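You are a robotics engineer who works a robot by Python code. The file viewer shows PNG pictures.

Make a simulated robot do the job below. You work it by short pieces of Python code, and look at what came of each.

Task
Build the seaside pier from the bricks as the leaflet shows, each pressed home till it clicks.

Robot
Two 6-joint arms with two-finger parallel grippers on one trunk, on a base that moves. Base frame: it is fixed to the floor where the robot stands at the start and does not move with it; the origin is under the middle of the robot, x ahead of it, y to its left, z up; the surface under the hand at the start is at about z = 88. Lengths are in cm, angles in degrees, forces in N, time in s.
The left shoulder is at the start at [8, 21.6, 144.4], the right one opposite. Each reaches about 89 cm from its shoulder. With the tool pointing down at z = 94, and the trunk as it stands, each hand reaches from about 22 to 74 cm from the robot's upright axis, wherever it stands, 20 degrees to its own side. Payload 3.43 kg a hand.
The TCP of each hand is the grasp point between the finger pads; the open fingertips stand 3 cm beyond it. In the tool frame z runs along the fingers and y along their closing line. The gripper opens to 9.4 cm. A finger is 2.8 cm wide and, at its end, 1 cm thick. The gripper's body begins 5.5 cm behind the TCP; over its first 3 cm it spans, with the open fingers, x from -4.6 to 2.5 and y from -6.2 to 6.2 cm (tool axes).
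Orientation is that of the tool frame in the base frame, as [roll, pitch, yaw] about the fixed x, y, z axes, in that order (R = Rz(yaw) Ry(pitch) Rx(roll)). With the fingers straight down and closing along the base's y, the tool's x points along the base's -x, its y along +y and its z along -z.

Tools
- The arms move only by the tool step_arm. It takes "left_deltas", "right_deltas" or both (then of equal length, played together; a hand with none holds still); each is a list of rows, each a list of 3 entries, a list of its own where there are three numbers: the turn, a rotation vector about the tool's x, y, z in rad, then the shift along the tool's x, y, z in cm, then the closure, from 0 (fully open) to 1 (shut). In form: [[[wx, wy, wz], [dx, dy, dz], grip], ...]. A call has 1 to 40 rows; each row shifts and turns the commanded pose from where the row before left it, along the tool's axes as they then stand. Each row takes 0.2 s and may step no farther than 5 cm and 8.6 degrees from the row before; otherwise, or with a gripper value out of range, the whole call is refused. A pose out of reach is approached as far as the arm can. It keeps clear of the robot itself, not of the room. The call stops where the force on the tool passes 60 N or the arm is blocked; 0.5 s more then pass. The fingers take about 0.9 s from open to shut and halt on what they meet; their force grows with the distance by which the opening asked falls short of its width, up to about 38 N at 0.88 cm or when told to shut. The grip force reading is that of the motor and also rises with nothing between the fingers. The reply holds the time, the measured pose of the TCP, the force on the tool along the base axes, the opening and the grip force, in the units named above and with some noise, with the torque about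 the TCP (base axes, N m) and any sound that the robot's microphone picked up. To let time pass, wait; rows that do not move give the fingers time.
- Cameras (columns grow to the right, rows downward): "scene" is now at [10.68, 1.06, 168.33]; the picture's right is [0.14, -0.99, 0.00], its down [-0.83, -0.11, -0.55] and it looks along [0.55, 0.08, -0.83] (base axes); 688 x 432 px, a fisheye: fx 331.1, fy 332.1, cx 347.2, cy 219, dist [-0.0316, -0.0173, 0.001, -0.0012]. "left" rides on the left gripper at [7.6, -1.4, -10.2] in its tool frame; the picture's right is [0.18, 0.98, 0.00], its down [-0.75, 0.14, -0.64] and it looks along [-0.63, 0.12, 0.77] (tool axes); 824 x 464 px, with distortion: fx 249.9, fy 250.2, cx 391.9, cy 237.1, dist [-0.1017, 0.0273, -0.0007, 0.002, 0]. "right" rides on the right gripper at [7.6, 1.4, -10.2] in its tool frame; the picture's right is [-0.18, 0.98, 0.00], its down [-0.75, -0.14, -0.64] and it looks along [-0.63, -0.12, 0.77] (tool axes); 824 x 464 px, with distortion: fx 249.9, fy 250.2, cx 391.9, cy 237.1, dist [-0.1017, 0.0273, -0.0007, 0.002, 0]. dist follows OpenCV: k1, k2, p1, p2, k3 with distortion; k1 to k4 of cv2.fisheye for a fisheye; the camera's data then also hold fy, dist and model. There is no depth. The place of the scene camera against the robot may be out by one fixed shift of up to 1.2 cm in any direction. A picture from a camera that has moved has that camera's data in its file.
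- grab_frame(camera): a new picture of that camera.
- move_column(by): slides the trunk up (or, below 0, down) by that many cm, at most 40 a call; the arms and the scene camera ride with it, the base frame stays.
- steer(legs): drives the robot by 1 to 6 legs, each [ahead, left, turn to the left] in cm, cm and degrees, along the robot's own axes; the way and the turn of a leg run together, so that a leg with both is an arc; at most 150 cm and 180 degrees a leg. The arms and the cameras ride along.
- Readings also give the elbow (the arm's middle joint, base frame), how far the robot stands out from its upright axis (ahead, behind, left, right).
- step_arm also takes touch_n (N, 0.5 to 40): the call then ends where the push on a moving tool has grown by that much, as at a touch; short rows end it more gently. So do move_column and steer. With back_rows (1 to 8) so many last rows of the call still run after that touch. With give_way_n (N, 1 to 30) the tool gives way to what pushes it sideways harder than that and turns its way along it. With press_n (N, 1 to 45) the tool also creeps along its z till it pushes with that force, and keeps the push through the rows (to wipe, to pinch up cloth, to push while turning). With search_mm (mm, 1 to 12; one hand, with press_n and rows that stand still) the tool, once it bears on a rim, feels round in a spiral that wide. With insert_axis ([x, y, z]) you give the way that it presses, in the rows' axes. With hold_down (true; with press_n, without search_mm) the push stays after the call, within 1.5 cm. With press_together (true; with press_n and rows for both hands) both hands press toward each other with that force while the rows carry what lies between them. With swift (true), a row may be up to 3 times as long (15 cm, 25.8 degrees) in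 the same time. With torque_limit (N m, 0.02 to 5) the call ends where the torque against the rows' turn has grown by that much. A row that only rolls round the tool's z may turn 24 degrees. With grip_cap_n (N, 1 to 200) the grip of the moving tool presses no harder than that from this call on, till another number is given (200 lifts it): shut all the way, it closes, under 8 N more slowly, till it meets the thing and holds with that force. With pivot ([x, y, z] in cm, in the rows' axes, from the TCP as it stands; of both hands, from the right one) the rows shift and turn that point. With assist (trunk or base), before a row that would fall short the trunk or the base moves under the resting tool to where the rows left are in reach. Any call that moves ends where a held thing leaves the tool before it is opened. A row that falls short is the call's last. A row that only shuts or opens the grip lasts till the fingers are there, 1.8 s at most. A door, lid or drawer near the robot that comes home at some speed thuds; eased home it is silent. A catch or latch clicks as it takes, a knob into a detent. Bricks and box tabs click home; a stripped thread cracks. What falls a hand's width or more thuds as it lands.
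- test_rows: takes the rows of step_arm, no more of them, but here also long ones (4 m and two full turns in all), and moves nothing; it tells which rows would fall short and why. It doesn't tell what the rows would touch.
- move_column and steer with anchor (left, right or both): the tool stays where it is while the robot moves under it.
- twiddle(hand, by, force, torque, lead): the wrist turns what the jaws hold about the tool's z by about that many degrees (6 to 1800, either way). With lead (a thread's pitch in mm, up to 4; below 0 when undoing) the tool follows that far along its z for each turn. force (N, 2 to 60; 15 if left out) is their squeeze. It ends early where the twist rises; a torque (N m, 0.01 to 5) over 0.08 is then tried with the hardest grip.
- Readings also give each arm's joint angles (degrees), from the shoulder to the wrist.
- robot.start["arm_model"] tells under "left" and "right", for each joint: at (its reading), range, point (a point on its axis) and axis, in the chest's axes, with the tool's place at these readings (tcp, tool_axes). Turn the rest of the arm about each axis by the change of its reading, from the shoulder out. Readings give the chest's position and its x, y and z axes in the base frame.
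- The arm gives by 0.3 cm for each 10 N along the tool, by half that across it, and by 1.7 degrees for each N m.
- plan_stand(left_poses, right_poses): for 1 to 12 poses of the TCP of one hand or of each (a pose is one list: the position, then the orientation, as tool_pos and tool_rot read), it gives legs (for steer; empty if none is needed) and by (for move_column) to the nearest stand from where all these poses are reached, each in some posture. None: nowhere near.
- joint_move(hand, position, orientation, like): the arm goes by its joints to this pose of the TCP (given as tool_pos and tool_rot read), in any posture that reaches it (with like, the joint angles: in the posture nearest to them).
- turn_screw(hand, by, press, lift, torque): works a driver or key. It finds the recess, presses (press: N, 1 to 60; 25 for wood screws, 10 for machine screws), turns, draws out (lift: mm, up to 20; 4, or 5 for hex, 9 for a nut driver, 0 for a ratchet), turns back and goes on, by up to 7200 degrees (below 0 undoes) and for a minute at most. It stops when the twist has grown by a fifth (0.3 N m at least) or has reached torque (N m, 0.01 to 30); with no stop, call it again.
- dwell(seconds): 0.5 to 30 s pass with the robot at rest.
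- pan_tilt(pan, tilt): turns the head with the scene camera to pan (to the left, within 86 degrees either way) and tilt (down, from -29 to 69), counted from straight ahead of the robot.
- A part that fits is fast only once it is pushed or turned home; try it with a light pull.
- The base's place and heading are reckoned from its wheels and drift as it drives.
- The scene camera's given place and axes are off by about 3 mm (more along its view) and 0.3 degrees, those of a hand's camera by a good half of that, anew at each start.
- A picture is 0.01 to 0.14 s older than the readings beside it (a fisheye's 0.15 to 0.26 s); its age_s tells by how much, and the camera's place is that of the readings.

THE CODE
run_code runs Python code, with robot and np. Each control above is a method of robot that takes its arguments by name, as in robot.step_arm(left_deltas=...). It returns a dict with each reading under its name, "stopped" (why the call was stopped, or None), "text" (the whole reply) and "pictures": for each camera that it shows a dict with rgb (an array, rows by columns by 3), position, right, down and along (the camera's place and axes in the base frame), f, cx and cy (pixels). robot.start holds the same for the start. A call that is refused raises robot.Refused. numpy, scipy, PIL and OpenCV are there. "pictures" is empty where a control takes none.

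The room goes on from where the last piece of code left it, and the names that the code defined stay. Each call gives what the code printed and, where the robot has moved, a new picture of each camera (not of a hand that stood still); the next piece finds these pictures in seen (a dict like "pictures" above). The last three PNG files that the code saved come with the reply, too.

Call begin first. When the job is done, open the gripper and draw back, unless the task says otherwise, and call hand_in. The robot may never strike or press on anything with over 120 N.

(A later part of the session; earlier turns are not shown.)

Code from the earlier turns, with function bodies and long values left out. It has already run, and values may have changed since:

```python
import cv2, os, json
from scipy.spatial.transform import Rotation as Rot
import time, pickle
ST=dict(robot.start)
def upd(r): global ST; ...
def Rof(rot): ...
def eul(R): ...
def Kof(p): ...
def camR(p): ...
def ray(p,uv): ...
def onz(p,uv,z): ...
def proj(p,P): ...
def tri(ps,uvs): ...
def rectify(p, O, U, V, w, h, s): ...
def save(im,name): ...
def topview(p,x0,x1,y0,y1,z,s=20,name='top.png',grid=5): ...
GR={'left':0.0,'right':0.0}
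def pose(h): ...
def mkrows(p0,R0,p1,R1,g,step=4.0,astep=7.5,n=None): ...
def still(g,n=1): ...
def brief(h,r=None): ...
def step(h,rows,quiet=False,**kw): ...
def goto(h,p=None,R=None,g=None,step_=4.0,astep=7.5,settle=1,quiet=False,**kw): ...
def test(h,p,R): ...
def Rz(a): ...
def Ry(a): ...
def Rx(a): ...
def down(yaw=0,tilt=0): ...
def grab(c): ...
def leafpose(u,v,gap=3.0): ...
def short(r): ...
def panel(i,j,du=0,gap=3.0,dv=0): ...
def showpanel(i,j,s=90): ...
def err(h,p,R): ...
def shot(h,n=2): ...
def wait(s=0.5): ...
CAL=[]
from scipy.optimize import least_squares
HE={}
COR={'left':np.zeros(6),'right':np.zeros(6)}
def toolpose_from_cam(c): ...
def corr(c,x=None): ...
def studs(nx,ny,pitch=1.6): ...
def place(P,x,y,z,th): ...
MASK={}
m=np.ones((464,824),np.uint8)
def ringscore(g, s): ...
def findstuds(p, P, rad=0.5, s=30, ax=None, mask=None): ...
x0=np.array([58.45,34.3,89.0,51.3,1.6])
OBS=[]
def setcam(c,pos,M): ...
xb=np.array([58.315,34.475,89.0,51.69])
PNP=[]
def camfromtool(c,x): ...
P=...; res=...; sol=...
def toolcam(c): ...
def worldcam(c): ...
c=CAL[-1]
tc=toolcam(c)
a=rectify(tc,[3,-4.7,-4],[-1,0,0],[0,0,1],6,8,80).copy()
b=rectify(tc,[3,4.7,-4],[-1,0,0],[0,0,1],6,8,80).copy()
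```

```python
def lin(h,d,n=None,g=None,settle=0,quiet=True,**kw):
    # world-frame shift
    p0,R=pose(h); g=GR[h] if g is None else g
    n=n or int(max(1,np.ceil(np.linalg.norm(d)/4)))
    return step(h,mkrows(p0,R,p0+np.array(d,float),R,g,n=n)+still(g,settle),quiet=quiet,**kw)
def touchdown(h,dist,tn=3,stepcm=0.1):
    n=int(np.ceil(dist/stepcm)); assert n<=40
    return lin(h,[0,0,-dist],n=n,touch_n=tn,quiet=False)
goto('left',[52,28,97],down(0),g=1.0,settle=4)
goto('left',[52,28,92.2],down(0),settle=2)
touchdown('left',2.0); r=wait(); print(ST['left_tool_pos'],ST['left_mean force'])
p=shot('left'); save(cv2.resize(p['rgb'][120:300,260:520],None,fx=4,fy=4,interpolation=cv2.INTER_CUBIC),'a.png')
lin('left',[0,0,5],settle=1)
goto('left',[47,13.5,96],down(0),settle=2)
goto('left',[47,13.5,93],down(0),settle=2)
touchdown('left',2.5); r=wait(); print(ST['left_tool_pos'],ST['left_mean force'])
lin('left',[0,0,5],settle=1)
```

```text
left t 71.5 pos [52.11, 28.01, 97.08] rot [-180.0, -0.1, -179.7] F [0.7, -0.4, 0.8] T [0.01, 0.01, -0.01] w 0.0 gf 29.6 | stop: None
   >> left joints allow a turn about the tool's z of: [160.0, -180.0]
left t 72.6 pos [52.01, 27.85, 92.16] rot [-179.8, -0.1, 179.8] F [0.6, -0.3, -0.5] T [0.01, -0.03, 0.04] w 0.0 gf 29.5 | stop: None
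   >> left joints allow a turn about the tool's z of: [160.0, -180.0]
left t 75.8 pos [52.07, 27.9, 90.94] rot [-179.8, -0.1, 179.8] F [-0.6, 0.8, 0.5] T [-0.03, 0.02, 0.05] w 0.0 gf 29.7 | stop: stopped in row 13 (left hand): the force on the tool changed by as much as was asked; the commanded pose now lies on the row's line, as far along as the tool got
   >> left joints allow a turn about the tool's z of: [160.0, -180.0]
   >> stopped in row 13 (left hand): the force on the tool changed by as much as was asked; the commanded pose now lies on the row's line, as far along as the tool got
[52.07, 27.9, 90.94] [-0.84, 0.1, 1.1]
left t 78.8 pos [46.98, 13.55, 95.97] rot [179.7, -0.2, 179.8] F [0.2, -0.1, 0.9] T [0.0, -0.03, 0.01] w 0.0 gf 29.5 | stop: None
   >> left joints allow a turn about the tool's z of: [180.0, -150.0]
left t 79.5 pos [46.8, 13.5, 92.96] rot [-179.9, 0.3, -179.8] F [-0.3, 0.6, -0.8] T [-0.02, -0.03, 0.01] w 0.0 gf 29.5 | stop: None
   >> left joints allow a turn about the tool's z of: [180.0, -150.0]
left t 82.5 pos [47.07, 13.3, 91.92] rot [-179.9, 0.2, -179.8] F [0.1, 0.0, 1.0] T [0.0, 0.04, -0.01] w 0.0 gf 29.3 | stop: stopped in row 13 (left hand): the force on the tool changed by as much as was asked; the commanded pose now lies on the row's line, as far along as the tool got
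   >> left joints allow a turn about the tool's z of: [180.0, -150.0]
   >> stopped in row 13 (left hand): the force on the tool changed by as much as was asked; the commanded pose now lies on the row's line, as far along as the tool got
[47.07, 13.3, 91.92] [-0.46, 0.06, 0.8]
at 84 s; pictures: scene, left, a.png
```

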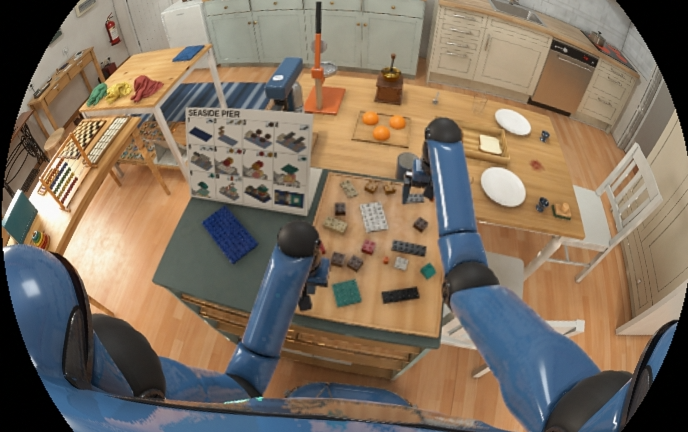

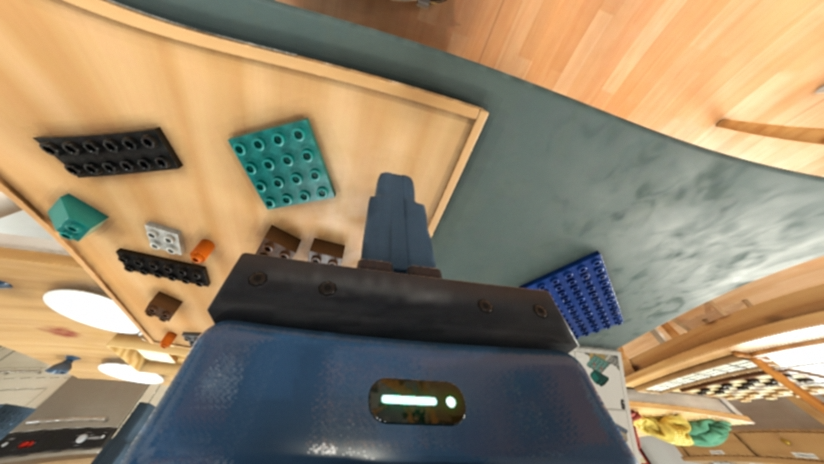

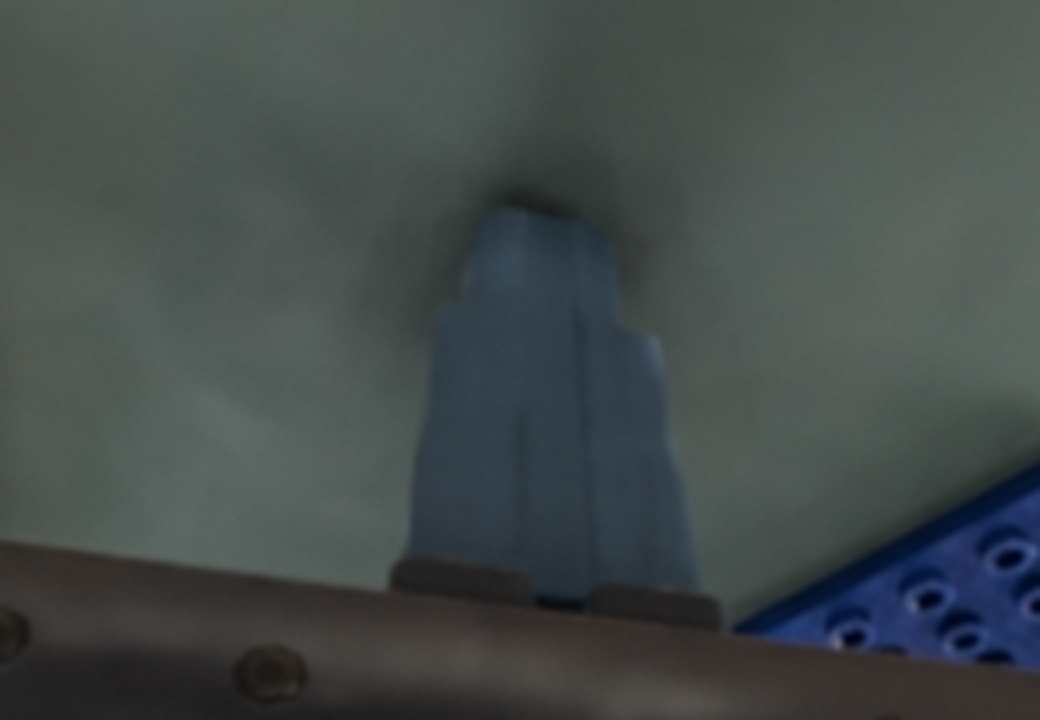

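```python
TIP=2.95; ZT=90.94-TIP; ZTRAY=91.92-TIP
PH=0.64; BH=1.92; SH=0.35; SR=0.47; SI=0.29
def T4(R=np.eye(3),t=(0,0,0)):
    T=np.eye(4);T[:3,:3]=R;T[:3,3]=t;return T
def ap(T,P): return np.asarray(P)@T[:3,:3].T+T[:3,3]
inv=np.linalg.inv
def Txy(x,y,z,th): return T4(Rz(th),[x,y,z])
def boxplanes(lo,hi):
    return np.array([[1,0,0,hi[0]],[-1,0,0,-lo[0]],[0,1,0,hi[1]],[0,-1,0,-lo[1]],[0,0,1,hi[2]],[0,0,-1,-lo[2]]],float)
def piece(nx,ny,h,kind='box'):
    a,b=nx*0.8-0.01,ny*0.8-0.01
    d=dict(nx=nx,ny=ny,h=h,kind=kind)
    S=studs(nx,ny)+[0,0,h+SH]; E=[]
    pl=boxplanes([-a,-b,0],[a,b,h])
    if kind=='box':
        c=[(-a,-b),(a,-b),(a,b),(-a,b)]
        for k in range(4):
            p,q=c[k],c[(k+1)%4]
            E+=[((*p,h),(*q,h)),((*p,0),(*q,0)),((*p,0),(*p,h))]
    elif kind=='slope': # slope falls toward +x, studs at -x
        lip=0.35
        prof=[(-a,0),(a,0),(a,lip),(0,h),(-a,h)]
        for k in range(5):
            p,q=prof[k],prof[(k+1)%5]
            E+=[((p[0],-b,p[1]),(q[0],-b,q[1])),((p[0],b,p[1]),(q[0],b,q[1])),((p[0],-b,p[1]),(p[0],b,p[1]))]
        n=np.array([h-lip,0,a]);n/=np.linalg.norm(n); pl=np.vstack([pl,[*n,n[2]*h]]); S=S[S[:,0]<0]
    elif kind=='round':
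        an=np.linspace(0,2*np.pi,25)
        for z in (0,h):
            for k in range(24): E.append(((a*np.cos(an[k]),a*np.sin(an[k]),z),(a*np.cos(an[k+1]),a*np.sin(an[k+1]),z)))
        pl=np.vstack([pl[4:],[[np.cos(t),np.sin(t),0,a*np.cos(np.pi/24)] for t in (an[:-1]+np.pi/24)]])
    pts=[];tan=[]
    for p,q in E:
        p=np.array(p);q=np.array(q);Ln=np.linalg.norm(q-p);n=max(1,int(Ln/0.22))
        for t in (np.arange(n)+.5)/n:
            if kind!='round' and Ln>1 and min(t,1-t)*Ln<0.15: continue
            pts.append(p+(q-p)*t);tan.append((q-p)/Ln)
    d.update(S=S,E=np.array(E),P=np.array(pts),Tn=np.array(tan),pl=pl)
    return d
def hidden(o,P,pl,eps=0.03):
    # segment o->P passes through convex solid pl (n.x<=d), shrunk by eps
    D=P-o; den=D@pl[:,:3].T; num=(pl[:,3]-eps-pl[:,:3]@o)[None,:]
    with np.errstate(divide='ignore',invalid='ignore'): t=num/den
    t0=np.where(den<0,t,-np.inf).max(1); t1=np.where(den>0,t,np.inf).min(1)
    return (np.maximum(t0,0)<np.minimum(t1,1))
def fingersolids(w):
    out=[]
    for s in (-1,1):
        for (z0,z1,th) in ((0.7,3.0,0.95),(-6,0.8,1.7)):
            ys=sorted([s*w/2,s*(w/2+th)]); out.append(boxplanes([-1.5,ys[0],z0],[1.5,ys[1],z1]))
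    return out
def bodymask(h,uv):
    x,y=uv[:,0],uv[:,1]
    if h=='left': return (y<250+(x-240)*0.112-4)|(x<190)|((x>585)&(y<330))
    return (y<291-(x-240)*0.122-4)|(x>585)|((x<200)&(y<330))
def visible(c,Pt,solids,eps=0.03):
    # Pt in tool frame; solids list of (T tool<-solid, planes)
    tc=toolcam(c); o=tc['position']; uv=proj(tc,Pt)
    ok=(uv[:,0]>6)&(uv[:,0]<817)&(uv[:,1]>6)&(uv[:,1]<457)&bodymask(c['hand'],uv)
    for pl in fingersolids(c['w']): ok&=~hidden(o,Pt,pl,-0.08)
    for T,pl in solids:
        Ti=inv(T); ok&=~hidden(ap(Ti,o),ap(Ti,Pt),pl,eps)
    return ok
def logim(c):
    if 'lg' not in c: c['lg']=cv2.GaussianBlur(np.sqrt(c['rgb'].astype(np.float32)+4),(0,0),0.5)
    return c['lg']
def edgeobs(c,Pt,Tn,rng):
    tc=toolcam(c); uv=proj(tc,Pt); t=proj(tc,Pt+Tn*0.05)-uv; t/=np.linalg.norm(t,axis=1,keepdims=True)+1e-9; n=np.c_[-t[:,1],t[:,0]]
    s=np.arange(-rng-1,rng+1.01,0.25); pr=0
    for o in (-1.5,0,1.5):
        q=(uv[:,None]+n[:,None]*s[None,:,None]+t[:,None]*o).astype(np.float32)
        pr=pr+cv2.remap(logim(c),q[...,0],q[...,1],cv2.INTER_CUBIC)/3
    g=np.linalg.norm(pr[:,6:]-pr[:,:-6],axis=2); s=s[3:-3]
    ismax=np.zeros_like(g,bool); ismax[:,1:-1]=(g[:,1:-1]>=g[:,:-2])&(g[:,1:-1]>=g[:,2:])
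    sc_=np.where(ismax,g*np.exp(-(s/(rng*0.9))**2),0); k=np.clip(sc_.argmax(1),1,len(s)-2); i=np.arange(len(k))
    d=(g[i,k-1]-g[i,k+1])/(2*(g[i,k-1]-2*g[i,k]+g[i,k+1])-1e-9)
    off=s[k]+0.25*np.clip(d,-1,1)
    return uv+n*off[:,None],n,np.where(sc_.max(1)>0,g[i,k],0)
def dT(x,c0):
    R=Rot.from_rotvec(np.radians(x[3:6])).as_matrix(); return T4(R,c0-R@c0+x[:3])
def fit(c,T,parts,occ=(),sig=(9,9,.3,.5,.5,30),rngs=(6,4,2.5,2),srad=(0.5,0.4,0.3,0.25),we=0.35,ws=1.0,use=None,c0=None,smin=0.1,verbose=True):
    # T: tool<-model ; parts: list of (T model<-piece, piece); occ: extra solids in the tool frame; prior sig in model axes
    tc=toolcam(c); T0=T.copy(); x=np.zeros(6); sig=np.array(sig,float)
    up=[parts[k] for k in use] if use is not None else parts
    P=np.vstack([ap(Tp,pc['P']) for Tp,pc in up]); Tn=np.vstack([pc['Tn']@Tp[:3,:3].T for Tp,pc in up]); S=np.vstack([ap(Tp,pc['S']) for Tp,pc in up])
    if c0 is None: c0=S.mean(0)
    for rng,sr in zip(rngs,srad):
        Tc=T0@dT(x,c0); sol=[(Tc@Tp,pc['pl']) for Tp,pc in parts]+list(occ)
        Pt=ap(Tc,P); v=visible(c,Pt,sol)
        if v.sum()>0 and we>0:
            eo,en,eg=edgeobs(c,Pt[v],Tn[v]@Tc[:3,:3].T,rng); ew=np.clip((eg-0.35)/1.2,0,1)*we
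        else: v[:]=False; eo=np.zeros((0,2));en=eo;ew=np.zeros(0)
        St=ap(Tc,S); vs=np.ones(len(S),bool)
        for d in ((.5,0),(-.5,0),(0,.5),(0,-.5),(0,0)): vs&=visible(c,ap(Tc,S+[*d,0]),sol)
        if ws>0 and vs.sum():
            so,ss=findstuds(tc,St[vs],sr,ax=Tc[:3,:3]); good=ss>smin; so=so[good]; Sv=S[vs][good]
        else: so=np.zeros((0,2)); Sv=np.zeros((0,3))
        Pv=P[v]
        def f(x):
            Tc=T0@dT(x,c0)
            return ((proj(tc,ap(Tc,Pv))-eo)*en).sum(1),(proj(tc,ap(Tc,Sv))-so)
        for it in range(4):
            e,s_=f(x); fs=max(0.5,rng/5)
            w1=ew/np.sqrt(1+(e/fs)**2); w2=ws/np.sqrt(1+(s_**2).sum(1)/fs**2)
            def g(x_):
                e,s_=f(x_); return np.r_[e*w1/0.4,(s_*w2[:,None]).ravel()/0.25,x_/sig]
            r0=g(x); J=np.stack([(g(x+np.eye(6)[k]*1e-4)-r0)/1e-4 for k in range(6)],1); x=x-np.linalg.lstsq(J,r0,rcond=None)[0]
    e,s_=f(x); Tc=T0@dT(x,c0)
    info=dict(x=x,ns=len(Sv),srms=float(np.sqrt(np.median((s_**2).sum(1)))) if len(Sv) else -1,ne=int((ew>0.1*we).sum()),erms=float(np.median(np.abs(e[ew>0.1*we]))) if (ew>0.1*we).any() else -1)
    if verbose: print('   fit dx',x,'studs %d (%.2f px) edges %d (%.2f px)'%(info['ns'],info['srms'],info['ne'],info['erms']))
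    return Tc,info
def overlay(c,items,name='ov.png',occ=(),zoom=None,pad=18,box=None):
    tc=toolcam(c); sol=[(T@Tp,pc['pl']) for T,parts,col in items for Tp,pc in parts]+list(occ); L=[]
    an=np.linspace(0,2*np.pi,14,endpoint=False); ring=np.c_[np.cos(an),np.sin(an),0*an]*SR
    for T,parts,col in items:
        P=np.vstack([ap(T@Tp,np.vstack([pc['P']]+[pc['S']]+[s+ring for s in pc['S']])) for Tp,pc in parts])
        L.append((proj(tc,P[visible(c,P,sol)]),col))
    A=np.vstack([l[0] for l in L]); lo=np.maximum(A.min(0)-pad,0).astype(int); hi=np.minimum(A.max(0)+pad,[824,464]).astype(int)
    if box is not None: lo=np.array(box[:2]);hi=np.array(box[2:])
    z=zoom or min(7,900/(hi-lo).max())
    im=cv2.resize(c['rgb'][lo[1]:hi[1],lo[0]:hi[0]],None,fx=z,fy=z,interpolation=cv2.INTER_CUBIC)
    im=(255*(im/255.)**0.75).astype(np.uint8)
    for uv,col in L:
        for q in (uv-lo+.5)*z-.5: cv2.circle(im,(int(q[0]*8),int(q[1]*8)),8,col,-1,cv2.LINE_AA,3)
    if name: save(im,name)
    return im
def Tw(c): return T4(c['tR'],c['tp'])
def desc(T):
    e=eul(T[:3,:3]); return 'xyz %s rpy %s'%(np.round(T[:3,3],2),np.round(e,2))
BASE=piece(12,6,PH); I4=np.eye(4)
WB=Txy(62.3,42.7,ZT,51.7)
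goto('left',[50,25,98],down(20),quiet=True)
goto('left',[63,43.5,96],down(51.7),settle=2); wait()
c=shot('left'); Tb,info=fit(c,inv(Tw(c))@WB,[(I4,BASE)]); WB=Tw(c)@Tb; print(desc(WB))
Tb2,info=fit(c,Tb,[(I4,BASE)],we=0); print(desc(Tw(c)@Tb2))
Tb2,info=fit(c,Tb,[(I4,BASE)],ws=0); print(desc(Tw(c)@Tb2))
overlay(c,[(Tb,[(I4,BASE)],(255,255,0))])
```

```text
left t 87.1 pos [62.99, 43.38, 96.01] rot [-179.9, -0.4, -128.8] F [-0.2, 0.2, -0.1] T [0.01, 0.03, -0.03] w 0.0 gf 29.5 | stop: None
   >> left joints allow a turn about the tool's z of: [190.0, -140.0]
   fit dx [ 0.13 -0.29 -0.08 -0.08  0.35  0.21] studs 44 (0.15 px) edges 152 (0.30 px)
xyz [62.61 42.61 87.91] rpy [-0.08  0.35 51.9 ]
   fit dx [-0.    0.    0.    0.05  0.02  0.  ] studs 44 (0.14 px) edges 0 (-1.00 px)
xyz [62.6  42.61 87.91] rpy [-0.03  0.37 51.91]
   fit dx [-0.2  -0.02 -0.06 -0.    0.13 -0.07] studs 0 (-1.00 px) edges 153 (0.15 px)
xyz [62.49 42.45 87.85] rpy [-0.08  0.47 51.83]
at 88 s; pictures: scene, left, ov.png
```

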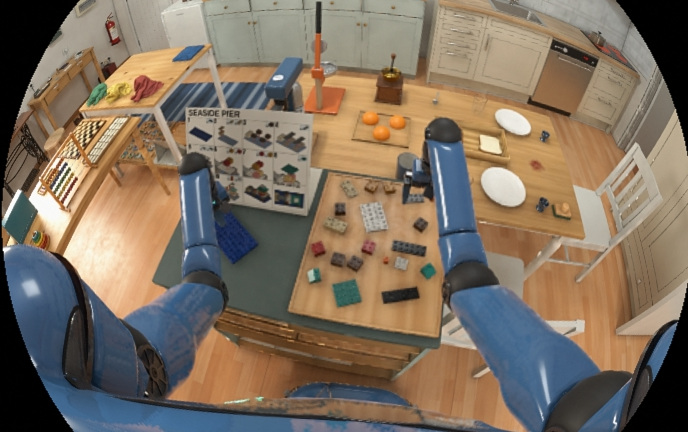

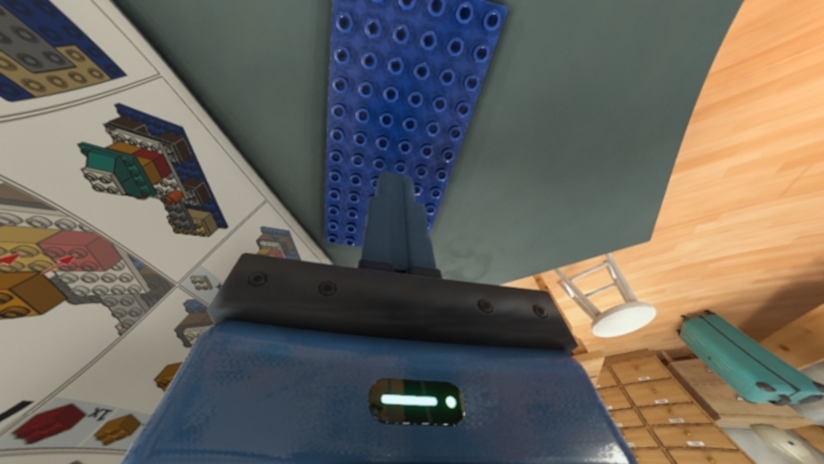

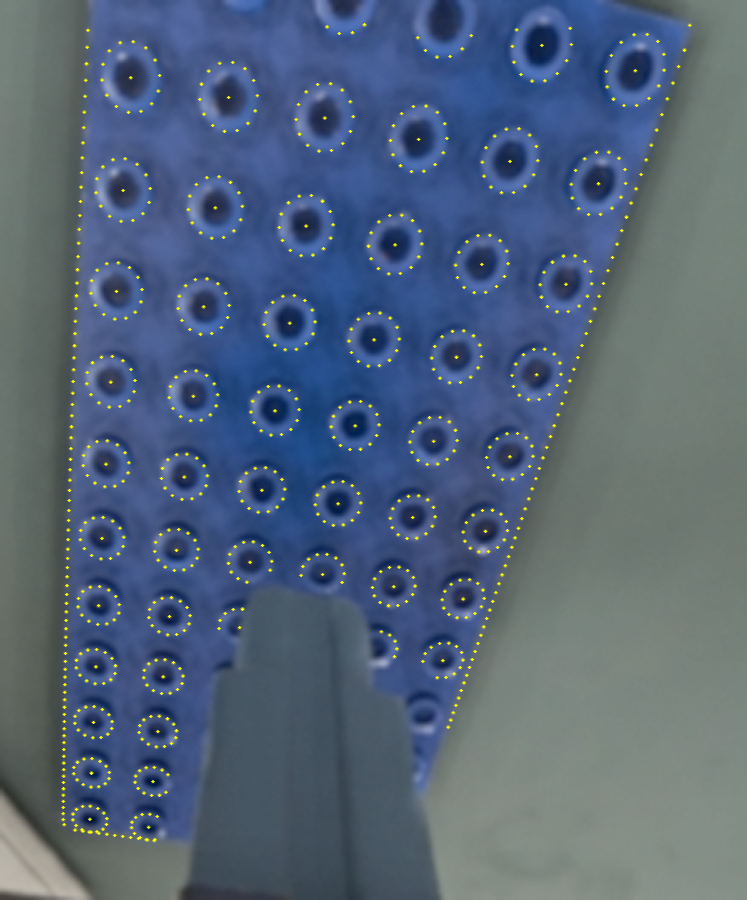

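```python
goto('left',[63,43.5,93],down(51.7),settle=2,quiet=True)
touchdown('left',1.6); wait(); print(ST['left_tool_pos'],ST['left_mean force'])
ct=shot('left'); Tb,info=fit(ct,inv(Tw(ct))@WB,[(I4,BASE)],we=0); print('stud top under tip, tool z', desc(Tb@T4(t=[1.0,0,PH+SH])))
lin('left',[0,0,4],settle=1)
for sh in (0.35,0.4,0.45,0.5):
    SH=sh; B=piece(12,6,PH); es=[]
    for c in CAL[:11]:
        T,info=fit(c,inv(Tw(c))@Txy(58.315,34.475,89-PH-sh,51.69),[(I4,B)],we=0,verbose=False)
        tc=toolcam(c); Pt=ap(T,B['P']); v=visible(c,Pt,[(T,B['pl'])])&(B['P'][:,2]>PH-.01)
        # silhouette top edges only
        o=ap(inv(T),tc['position']); out=np.where(np.abs(B['Tn'][:,[0]])>.5,[[0,1,0]]*np.sign(B['P'][:,[1]]),[[1,0,0]]*np.sign(B['P'][:,[0]]))
        v&=((o-B['P'])*out).sum(1)<0
        eo,en,eg=edgeobs(c,Pt[v],B['Tn'][v]@T[:3,:3].T,3); uo=proj(tc,ap(T,B['P'][v]+out[v]*0.01))-proj(tc,Pt[v])
        e=((eo-proj(tc,Pt[v]))*en).sum(1)/(uo*en).sum(1)*0.01; tanv=-((o-B['P'][v])*out[v]).sum(1)/(o[2]-PH); es.append(np.c_[tanv,e][eg>0.8])
    es=np.vstack(es); es=es[np.abs(es[:,1])<0.15]; print(sh,len(es),np.polyfit(es[:,0],es[:,1],1).round(3).tolist())
```

```text
left t 91.1 pos [63.02, 43.64, 92.0] rot [-179.9, 0.4, -127.8] F [0.9, -0.9, 1.9] T [0.02, -0.01, 0.0] w 0.0 gf 29.7 | stop: stopped in row 11 (left hand): the force on the tool changed by as much as was asked; the commanded pose now lies on the row's line, as far along as the tool got
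   >> left joints allow a turn about the tool's z of: [200.0, -140.0]
   >> stopped in row 11 (left hand): the force on the tool changed by as much as was asked; the commanded pose now lies on the row's line, as far along as the tool got
[63.06, 43.55, 91.95] [0.4, 0.35, 0.9]
   fit dx [ 0.05  0.09 -0.11  0.02  0.13  0.03] studs 35 (0.13 px) edges 0 (-1.00 px)
stud top under tip, tool z xyz [-0.02 -0.12  3.17] rpy [-179.96   -0.88 -179.73]
0.35 1645 [-0.131, 0.008]
0.4 1673 [-0.099, 0.012]
0.45 1663 [-0.06, 0.014]
0.5 1667 [-0.033, 0.02]
at 92 s; pictures: scene
```

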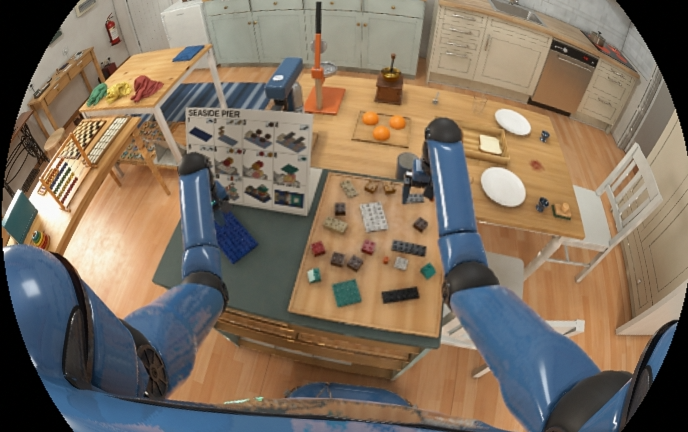

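```python
SH=0.45; BASE=piece(12,6,PH); TIP=2.98; ZT=90.94-TIP; ZTRAY=91.92-TIP
HE['left']=(np.array([7.63,-1.55,-10.45]),HE['left'][1])
goto('left',[62.4,42.4,93],down(51.7),settle=2,quiet=True)
touchdown('left',1.6)
lin('left',[0,0,-0.12],settle=2,quiet=False); print(ST['left_mean force'])
r=lin('left',[-2.1,-4.0,0],n=15,settle=2,quiet=False,touch_n=12); print(ST['left_mean force'])
lin('left',[0,0,4],settle=1)
goto('left',[61,40,98],down(51.7),g=0,settle=4,quiet=True); wait()
c=shot('left'); topview(worldcam(c),45,75,22,55,89,25,'a.png')
```

```text
left t 96.1 pos [62.48, 42.32, 92.11] rot [179.7, 0.0, -128.3] F [0.4, 0.4, 1.1] T [0.01, -0.03, 0.0] w 0.0 gf 29.7 | stop: stopped in row 13 (left hand): the force on the tool changed by as much as was asked; the commanded pose now lies on the row's line, as far along as the tool got
   >> left joints allow a turn about the tool's z of: [200.0, -140.0]
   >> stopped in row 13 (left hand): the force on the tool changed by as much as was asked; the commanded pose now lies on the row's line, as far along as the tool got
left t 96.8 pos [62.47, 42.31, 92.11] rot [179.7, 0.0, -128.3] F [-1.4, 0.6, 2.3] T [-0.04, -0.02, -0.03] w 0.0 gf 30.0 | stop: None
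   >> left joints allow a turn about the tool's z of: [200.0, -140.0]
[-0.7, 0.16, 3.09]
left t 100.4 pos [60.42, 38.22, 92.06] rot [179.8, 0.1, -128.3] F [1.4, 0.4, 3.5] T [-0.04, -0.05, 0.02] w 0.0 gf 29.8 | stop: None
   >> left joints allow a turn about the tool's z of: [200.0, -140.0]
[0.5, 0.7, 3.11]
at 103 s; pictures: scene, left, a.png
```

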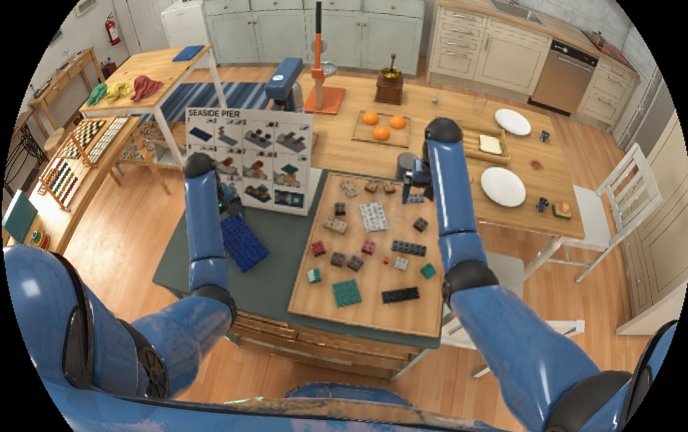

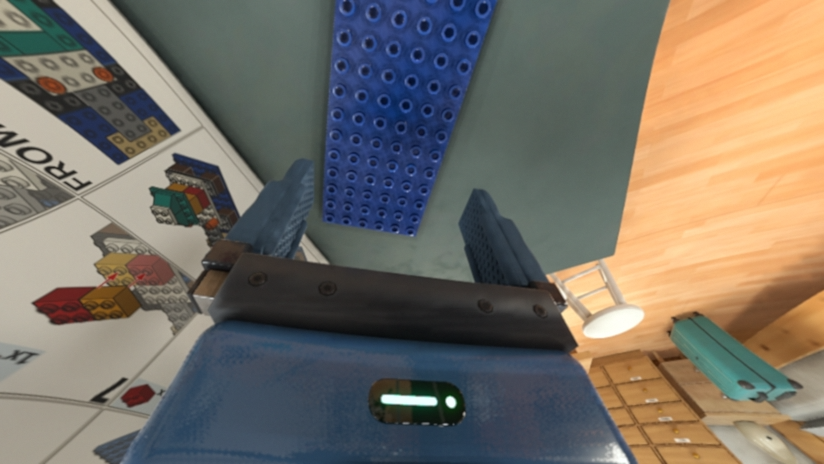

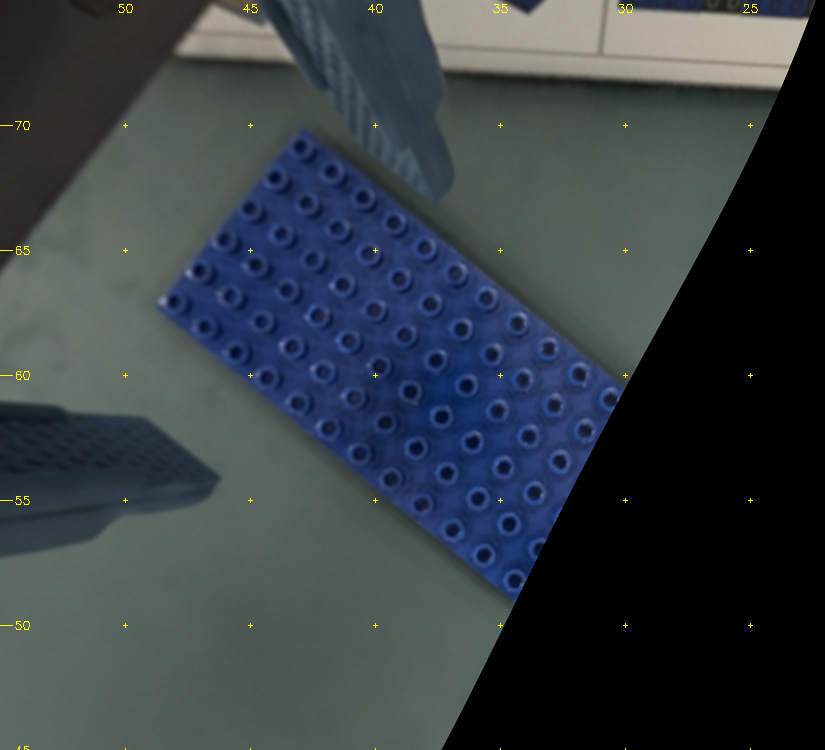

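```python
def coarse(c,pc,x,y,z,th=None,rad=1.5,dth=12,period=180,parts=None):
    wc=worldcam(c); s=14; W=rad+max(pc['nx'],pc['ny'])*1.15+1
    def plane(zz): return rectify(wc,[x-W,y-W,zz],[1,0,0],[0,1,0],2*W,2*W,s).astype(np.float32)
    S=ringscore(np.log(plane(z+pc['h']+SH).mean(2)+8),s)
    def grad(zz):
        im=cv2.GaussianBlur(np.sqrt(plane(zz)+4),(0,0),1.0); return np.gradient(im,axis=1),np.gradient(im,axis=0)
    gx,gy=grad(z+pc['h']); top=(pc['P'][:,2]>pc['h']-.01)&(np.abs(pc['Tn'][:,2])<.01)
    P=pc['P'][top]; Tn=pc['Tn'][top]
    ths=np.arange(0,period,2.) if th is None else th+np.arange(-dth,dth+.1,1.5)
    d=np.arange(-rad,rad+.01,1/s*1.5); DX,DY=np.meshgrid(d,d); best=(-9,)
    for t in ths:
        R=Rz(t); Q=pc['S']@R.T
        ix=((DX[...,None]+Q[:,0]+W)*s).astype(int); iy=((DY[...,None]+Q[:,1]+W)*s).astype(int)
        a=np.clip(S[iy,ix],-.3,.6).mean(2)
        Q=P@R.T; N=(Tn@R.T)[:,[1,0]]*[-1,1]
        ix=((DX[...,None]+Q[:,0]+W)*s).astype(int); iy=((DY[...,None]+Q[:,1]+W)*s).astype(int)
        e=np.minimum(np.linalg.norm(gx[iy,ix]*N[:,[0]]+gy[iy,ix]*N[:,[1]],axis=-1),0.6).mean(2)
        tot=a+e; k=np.unravel_index(tot.argmax(),tot.shape)
        if tot[k]>best[0]: best=(tot[k],x+DX[k],y+DY[k],t,a[k],e[k])
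    return Txy(best[1],best[2],z,best[3]),best
def flat(T,z=None): return Txy(T[0,3],T[1,3],T[2,3] if z is None else z,np.degrees(np.arctan2(T[1,0],T[0,0])))
def yawof(T): return np.degrees(np.arctan2(T[1,0],T[0,0]))
T0_,b=coarse(c,BASE,60.4,38.5,ZT,51.7,rad=0.7,dth=4); print(b)
Tb,info=fit(c,inv(Tw(c))@T0_,[(I4,BASE)]); WB=Tw(c)@Tb; print(desc(WB))
goto('left',[62,20,101],down(0),quiet=True)
goto('left',[69,9,101],down(0),settle=2); wait(); SV1=shot('left')
topview(worldcam(SV1),55,85,-8,22,ZTRAY+BH,32,'a.png')
goto('left',[58,8,100.5],down(0),settle=2); wait(); SV2=shot('left')
topview(worldcam(SV2),42,72,-10,22,ZTRAY+BH,32,'b.png')
```

```text
(np.float64(0.9085271169361242), np.float64(60.449999999999996), np.float64(38.65714285714286), np.float64(50.7), np.float32(0.45164055), np.float64(0.4568865706142553))
   fit dx [ 0.03  0.02  0.02 -0.13  0.24  0.07] studs 64 (0.11 px) edges 199 (0.25 px)
xyz [60.45 38.68 87.98] rpy [-0.13  0.24 50.77]
left t 106.2 pos [68.88, 8.99, 100.96] rot [-179.9, 0.2, 179.7] F [-0.3, 1.2, -0.6] T [0.03, 0.0, -0.02] w 9.4 gf 0.1 | stop: None
   >> left joints allow a turn about the tool's z of: [180.0, -160.0]
left t 108.3 pos [58.06, 8.07, 100.73] rot [-179.7, -0.2, -179.9] F [-0.6, 0.4, 0.0] T [-0.02, -0.02, -0.01] w 9.4 gf 0.0 | stop: None
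   >> left joints allow a turn about the tool's z of: [190.0, -150.0]
at 109 s; pictures: scene, left, a.png, b.png
```

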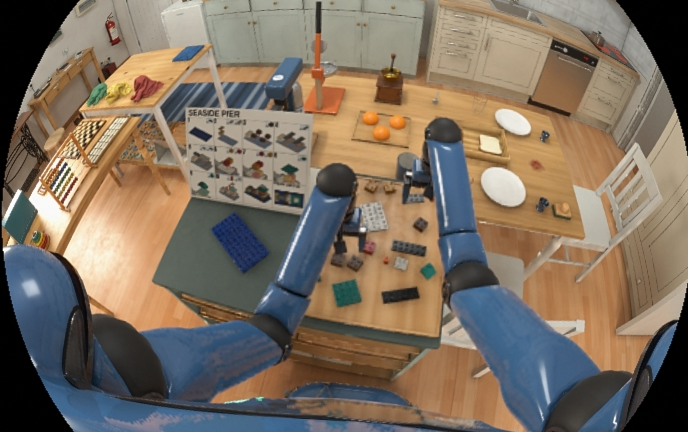

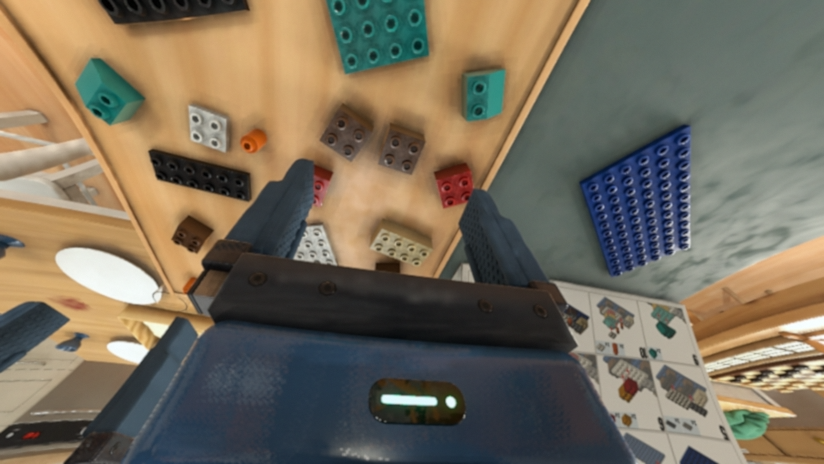

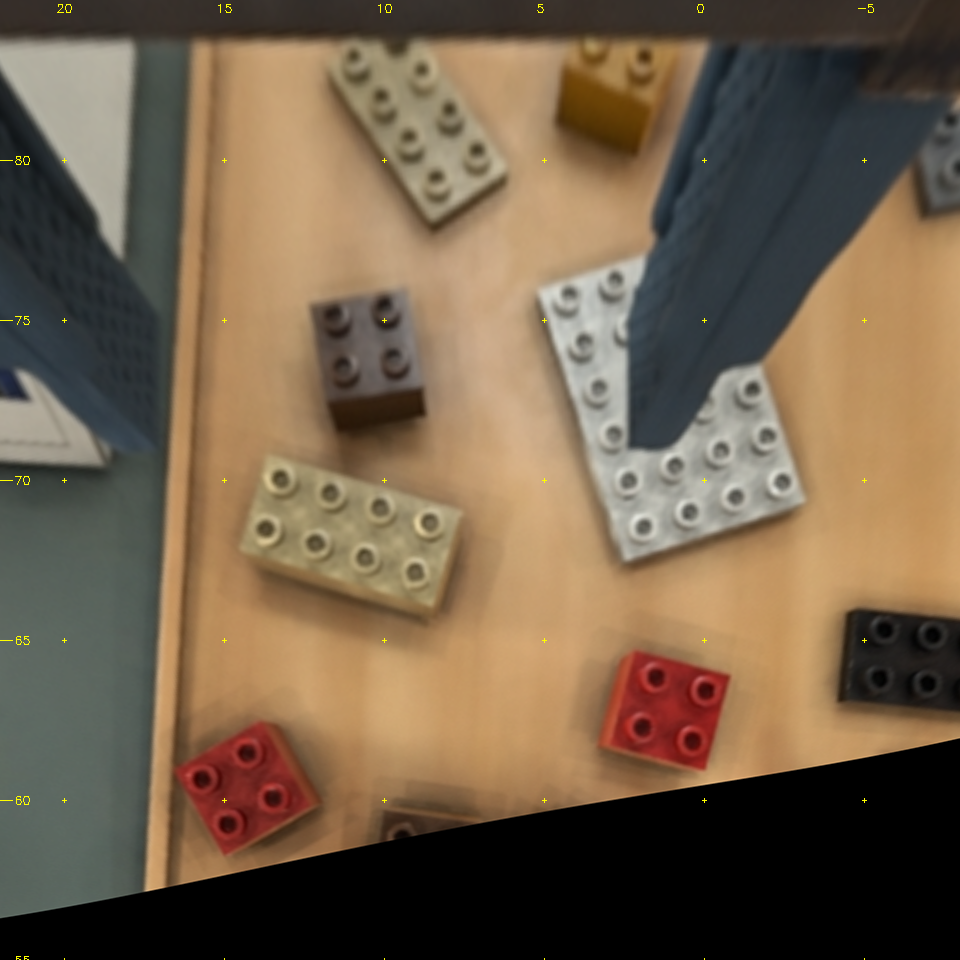

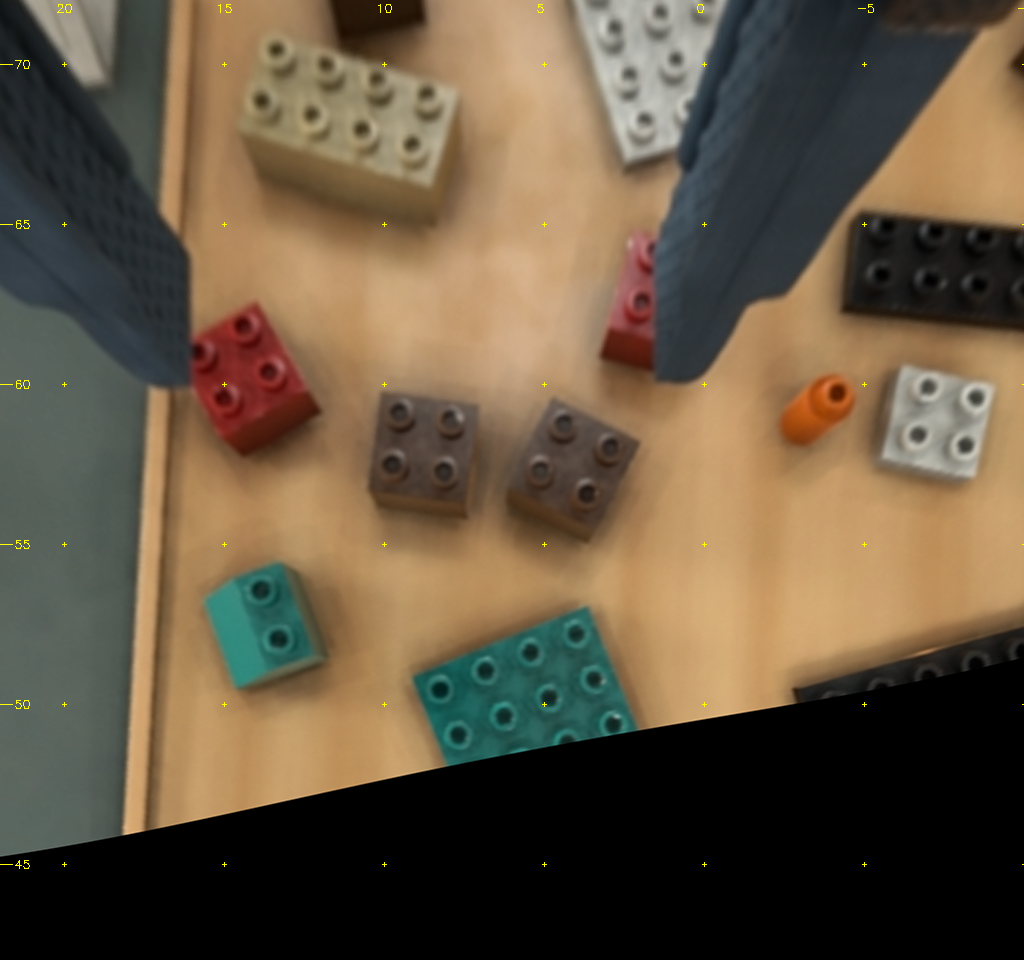

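```python
PC=dict(b24=piece(4,2,BH),p24=piece(4,2,PH),b22=piece(2,2,BH),p26=piece(6,2,PH),p46=piece(6,4,PH),p44=piece(4,4,PH),p22=piece(2,2,PH),slope=piece(2,2,BH,'slope'),round=piece(1,1,BH,'round'))
TRAY={}
def locate(c,name,kind,x,y,th=None,z=None,rad=1.0,dth=12,sz=0.3,**kw):
    z=ZTRAY if z is None else z; pc=PC[kind]
    T0,b=coarse(c,pc,x,y,z,th,rad,dth)
    T,info=fit(c,inv(Tw(c))@T0,[(I4,pc)],sig=(9,9,sz,.3,.3,30 if kind!='round' else .01),rngs=(4,3,2.5,2),**kw); W=Tw(c)@T
    TRAY[name]=(kind,W); print(name,desc(W),'score %.2f %.2f'%(b[4],b[5])); return T
it=[]
for a in [('tanB','b24',68.4,11,73.5),('brown1','b22',74.1,10.6,10),('red1','b22',60.4,14.3,30),('red2','b22',62.8,0.8,-16)]:
    it.append((locate(SV1,*a),[(I4,PC[a[1]])],(0,255,255)))
overlay(SV1,it,'a.png'); it=[]
for a in [('brown2','b22',58,8.8,-8),('brown3','b22',57.5,4,-27),('slope1','slope',52.2,14,112),('orange1','round',59.4,-3.6,0),('whiteS','p22',59.5,-7.7,-12),('green','p44',49.5,5.4,22)]:
    it.append((locate(SV2,*a),[(I4,PC[a[1]])],(255,255,0)))
overlay(SV2,it,'b.png',zoom=4.5);
```

```text
fit dx [ 0.04 -0.11 -0.15 -0.12  0.01  0.22] studs 8 (0.10 px) edges 120 (0.21 px)
tanB xyz [68.48 11.08 88.79] rpy [-0.12  0.01 73.72] score 0.38 0.54
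   fit dx [ 0.12  0.05 -0.18 -0.06  0.01 -0.35] studs 4 (0.17 px) edges 76 (0.62 px)
brown1 xyz [74.38 10.63 88.76] rpy [-0.06  0.01  9.65] score 0.41 0.51
   fit dx [-0.    0.01 -0.16  0.02  0.02 -0.12] studs 4 (0.15 px) edges 90 (0.54 px)
red1 xyz [60.36 14.49 88.78] rpy [ 0.02  0.02 29.88] score 0.58 0.56
   fit dx [ 0.1  -0.12 -0.38 -0.01  0.   -2.06] studs 4 (0.20 px) edges 90 (0.49 px)
red2 xyz [62.83  0.94 88.56] rpy [ -0.01   0.   -15.06] score 0.56 0.57
   fit dx [-0.01  0.06 -0.11  0.02 -0.01  0.72] studs 4 (0.31 px) edges 88 (0.29 px)
brown2 xyz [58.07  8.82 88.83] rpy [ 0.02 -0.01 -7.28] score 0.34 0.47
   fit dx [ 0.06  0.02 -0.05  0.01 -0.02  1.46] studs 4 (0.16 px) edges 70 (0.32 px)
brown3 xyz [57.53  4.06 88.89] rpy [  0.    -0.02 -27.04] score 0.30 0.46
   fit dx [ 0.04 -0.01 -0.11 -0.04 -0.12 -0.72] studs 2 (0.11 px) edges 99 (0.27 px)
slope1 xyz [52.49 14.23 88.83] rpy [ -0.04  -0.12 109.78] score 0.58 0.57
   fit dx [ 0.11 -0.14 -0.3  -0.02 -0.03  0.  ] studs 1 (0.13 px) edges 35 (0.55 px)
orange1 xyz [59.67 -4.11 88.64] rpy [-0.02 -0.03 -9.  ] score 0.60 0.58
   fit dx [ 0.03 -0.06 -0.07  0.02 -0.   -0.42] studs 4 (0.08 px) edges 64 (0.17 px)
whiteS xyz [59.37 -8.23 88.87] rpy [  0.02  -0.   -12.42] score 0.55 0.60
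   fit dx [ 0.01  0.04 -0.17  0.04  0.04 -1.25] studs 8 (0.19 px) edges 61 (0.60 px)
green xyz [49.13  5.19 88.77] rpy [ 0.04  0.04 22.25] score 0.32 0.34
at 109 s; pictures: a.png, b.png
```

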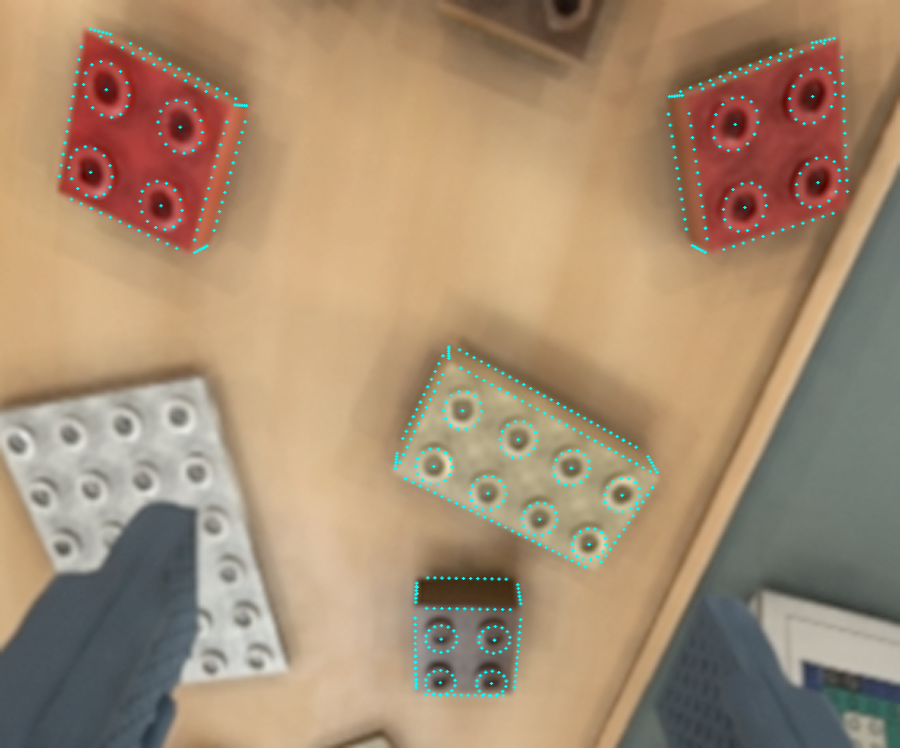

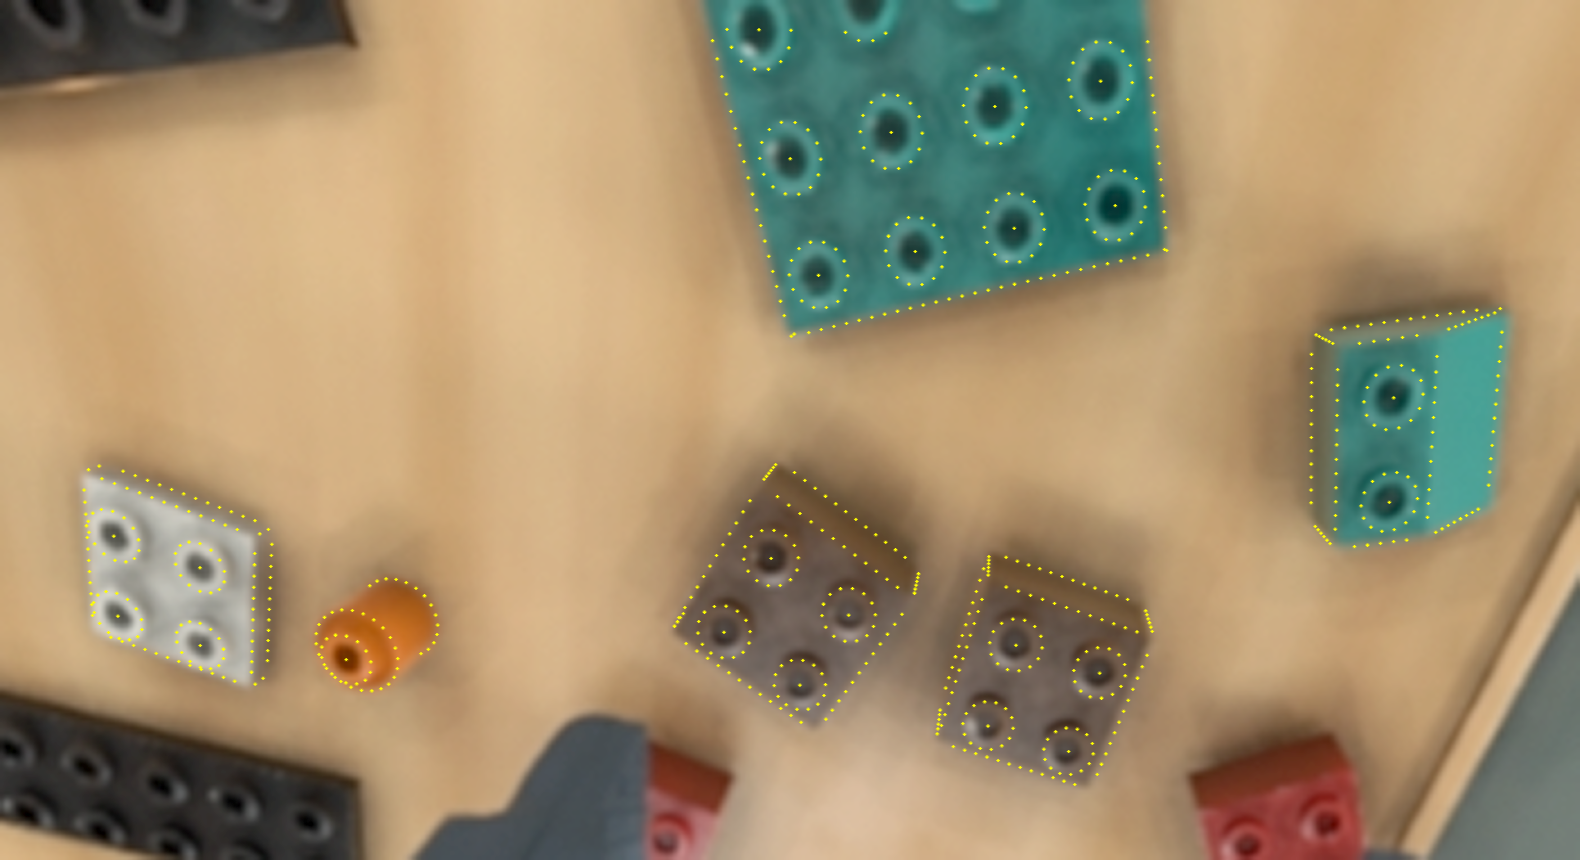

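```python
def logim(c):
    if 'lg2' not in c: c['lg2']=cv2.GaussianBlur(c['rgb'].astype(np.float32)/18.,(0,0),0.5)
    return c['lg2']
for a in [('tanB','b24',68.4,11,73.5),('brown1','b22',74.1,10.6,10),('red1','b22',60.4,14.3,30),('red2','b22',62.8,0.8,-16)]: locate(SV1,*a)
def gfor(w): return float(np.clip(1-w/9.4,0,1))
def rel(h,D,settle=2,n=None,**kw):
    rows=mkrows([0,0,0],np.eye(3),D[:3,3],D[:3,:3],GR[h],n=n)+still(GR[h],settle)
    r=step(h,rows,quiet=True,**kw)
    if r['stopped'] or short(r) or 'sound' in r['text'].lower(): brief(h,r)
    return r
def go(h,p,R,g=None,settle=1,**kw):
    r=goto(h,p,R,g,settle=settle,quiet=True,**kw)
    if short(r) or r['stopped']:
        brief(h,r); raise RuntimeError('move fell short')
    return r
def goyaw(h,p,yaw,g=None,settle=1):
    # vertical tool; turns through the wrist's own range (never the far way round)
    p0,R=pose(h); y0=(np.degrees(np.arctan2(R[1,0],R[0,0]))+360)%360-180
    n=int(np.ceil(abs(yaw-y0)/150)) or 1
    for k in range(1,n+1):
        r=go(h,p0+(np.array(p)-p0)*k/n,down(y0+(yaw-y0)*k/n),g,settle=settle if k==n else 0)
    return r
def wrap(a,c=0,per=360): return (a-c+per/2)%per-per/2+c
def Tgrasp(k,tipz,dx=0,dy=0):
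    # piece<-tool ; tool yaw = piece yaw + k ; dx,dy in piece axes
    return T4(down(k),[dx,dy,tipz+TIP])
CUR={}
def hover(h,name,k,tipz,open_w,dx=0,dy=0,up=3.0,zsafe=98.5,tol=0.06,z=None):
    kind,W=TRAY[name]; z=ZTRAY if z is None else z; W=flat(W,z); pc=PC[kind]
    G=Tgrasp(k,tipz,dx,dy); Tt=W@G; yaw=wrap(yawof(W)+k)
    p0,_=pose(h)
    if np.linalg.norm(p0[:2]-Tt[:2,3])>2:
        goyaw(h,[*Tt[:2,3],max(zsafe,Tt[2,3]+up)],yaw,gfor(open_w),settle=0)
    goyaw(h,Tt[:3,3]+[0,0,up],yaw,gfor(open_w),settle=3)
    CUR.update(h=h,name=name,kind=kind,G=G,up=up,z=z)
    return center(tol)
def center(tol=0.06,iters=4,first=True):
    h,name,kind,G,up,z=[CUR[q] for q in('h','name','kind','G','up','z')]; pc=PC[kind]
    for it in range(iters):
        wait(); c=shot(h); W=TRAY[name][1]
        if it==0 and first: T=locate(c,name,kind,W[0,3],W[1,3],yawof(W),z=z,rad=0.7,dth=6 if kind!='round' else 0,sz=0.15,verbose=False)
        else: T,info=fit(c,inv(Tw(c))@flat(W,z),[(I4,pc)],sig=(9,9,.15,.3,.3,30 if kind!='round' else .01),rngs=(4,3,2.5,2),verbose=False); TRAY[name]=(kind,Tw(c)@T)
        D=T@T4(t=[0,0,up])@G; e=D[:3,3]; a=np.degrees(Rot.from_matrix(D[:3,:3]).as_rotvec())
        print('  center err',e,a)
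        if (np.abs(e[:2]).max()<tol and abs(e[2])<0.15 and np.abs(a).max()<0.45) or it==iters-1: break
        rel(h,D)
    CUR.update(T=T,D=D,c=c)
    overlay(c,[(T,[(I4,pc)],(0,255,255))],'ov.png',pad=55,zoom=4)
    return T
hover('left','tanB',0,0.75,4.3)
```

```text
fit dx [ 0.05 -0.11 -0.17 -0.13  0.    0.23] studs 8 (0.11 px) edges 120 (0.21 px)
tanB xyz [68.49 11.08 88.77] rpy [-0.13  0.   73.73] score 0.38 0.54
   fit dx [ 0.12  0.05 -0.19 -0.06  0.01 -0.32] studs 4 (0.16 px) edges 77 (0.45 px)
brown1 xyz [74.39 10.63 88.75] rpy [-0.06  0.01  9.68] score 0.41 0.51
   fit dx [-0.    0.   -0.14  0.01 -0.   -0.15] studs 4 (0.13 px) edges 90 (0.48 px)
red1 xyz [60.36 14.48 88.8 ] rpy [ 0.01 -0.   29.85] score 0.58 0.56
   fit dx [ 0.1  -0.13 -0.39 -0.04 -0.01 -2.02] studs 4 (0.22 px) edges 89 (0.36 px)
red2 xyz [62.84  0.94 88.55] rpy [ -0.04  -0.01 -15.02] score 0.56 0.57
tanB xyz [68.63 11.04 88.96] rpy [-0.01 -0.04 73.71] score 0.46 0.43
  center err [ 0.01 -0.    0.12] [ 0.11  0.16 -0.01]
at 113 s; pictures: scene, left, ov.png
```

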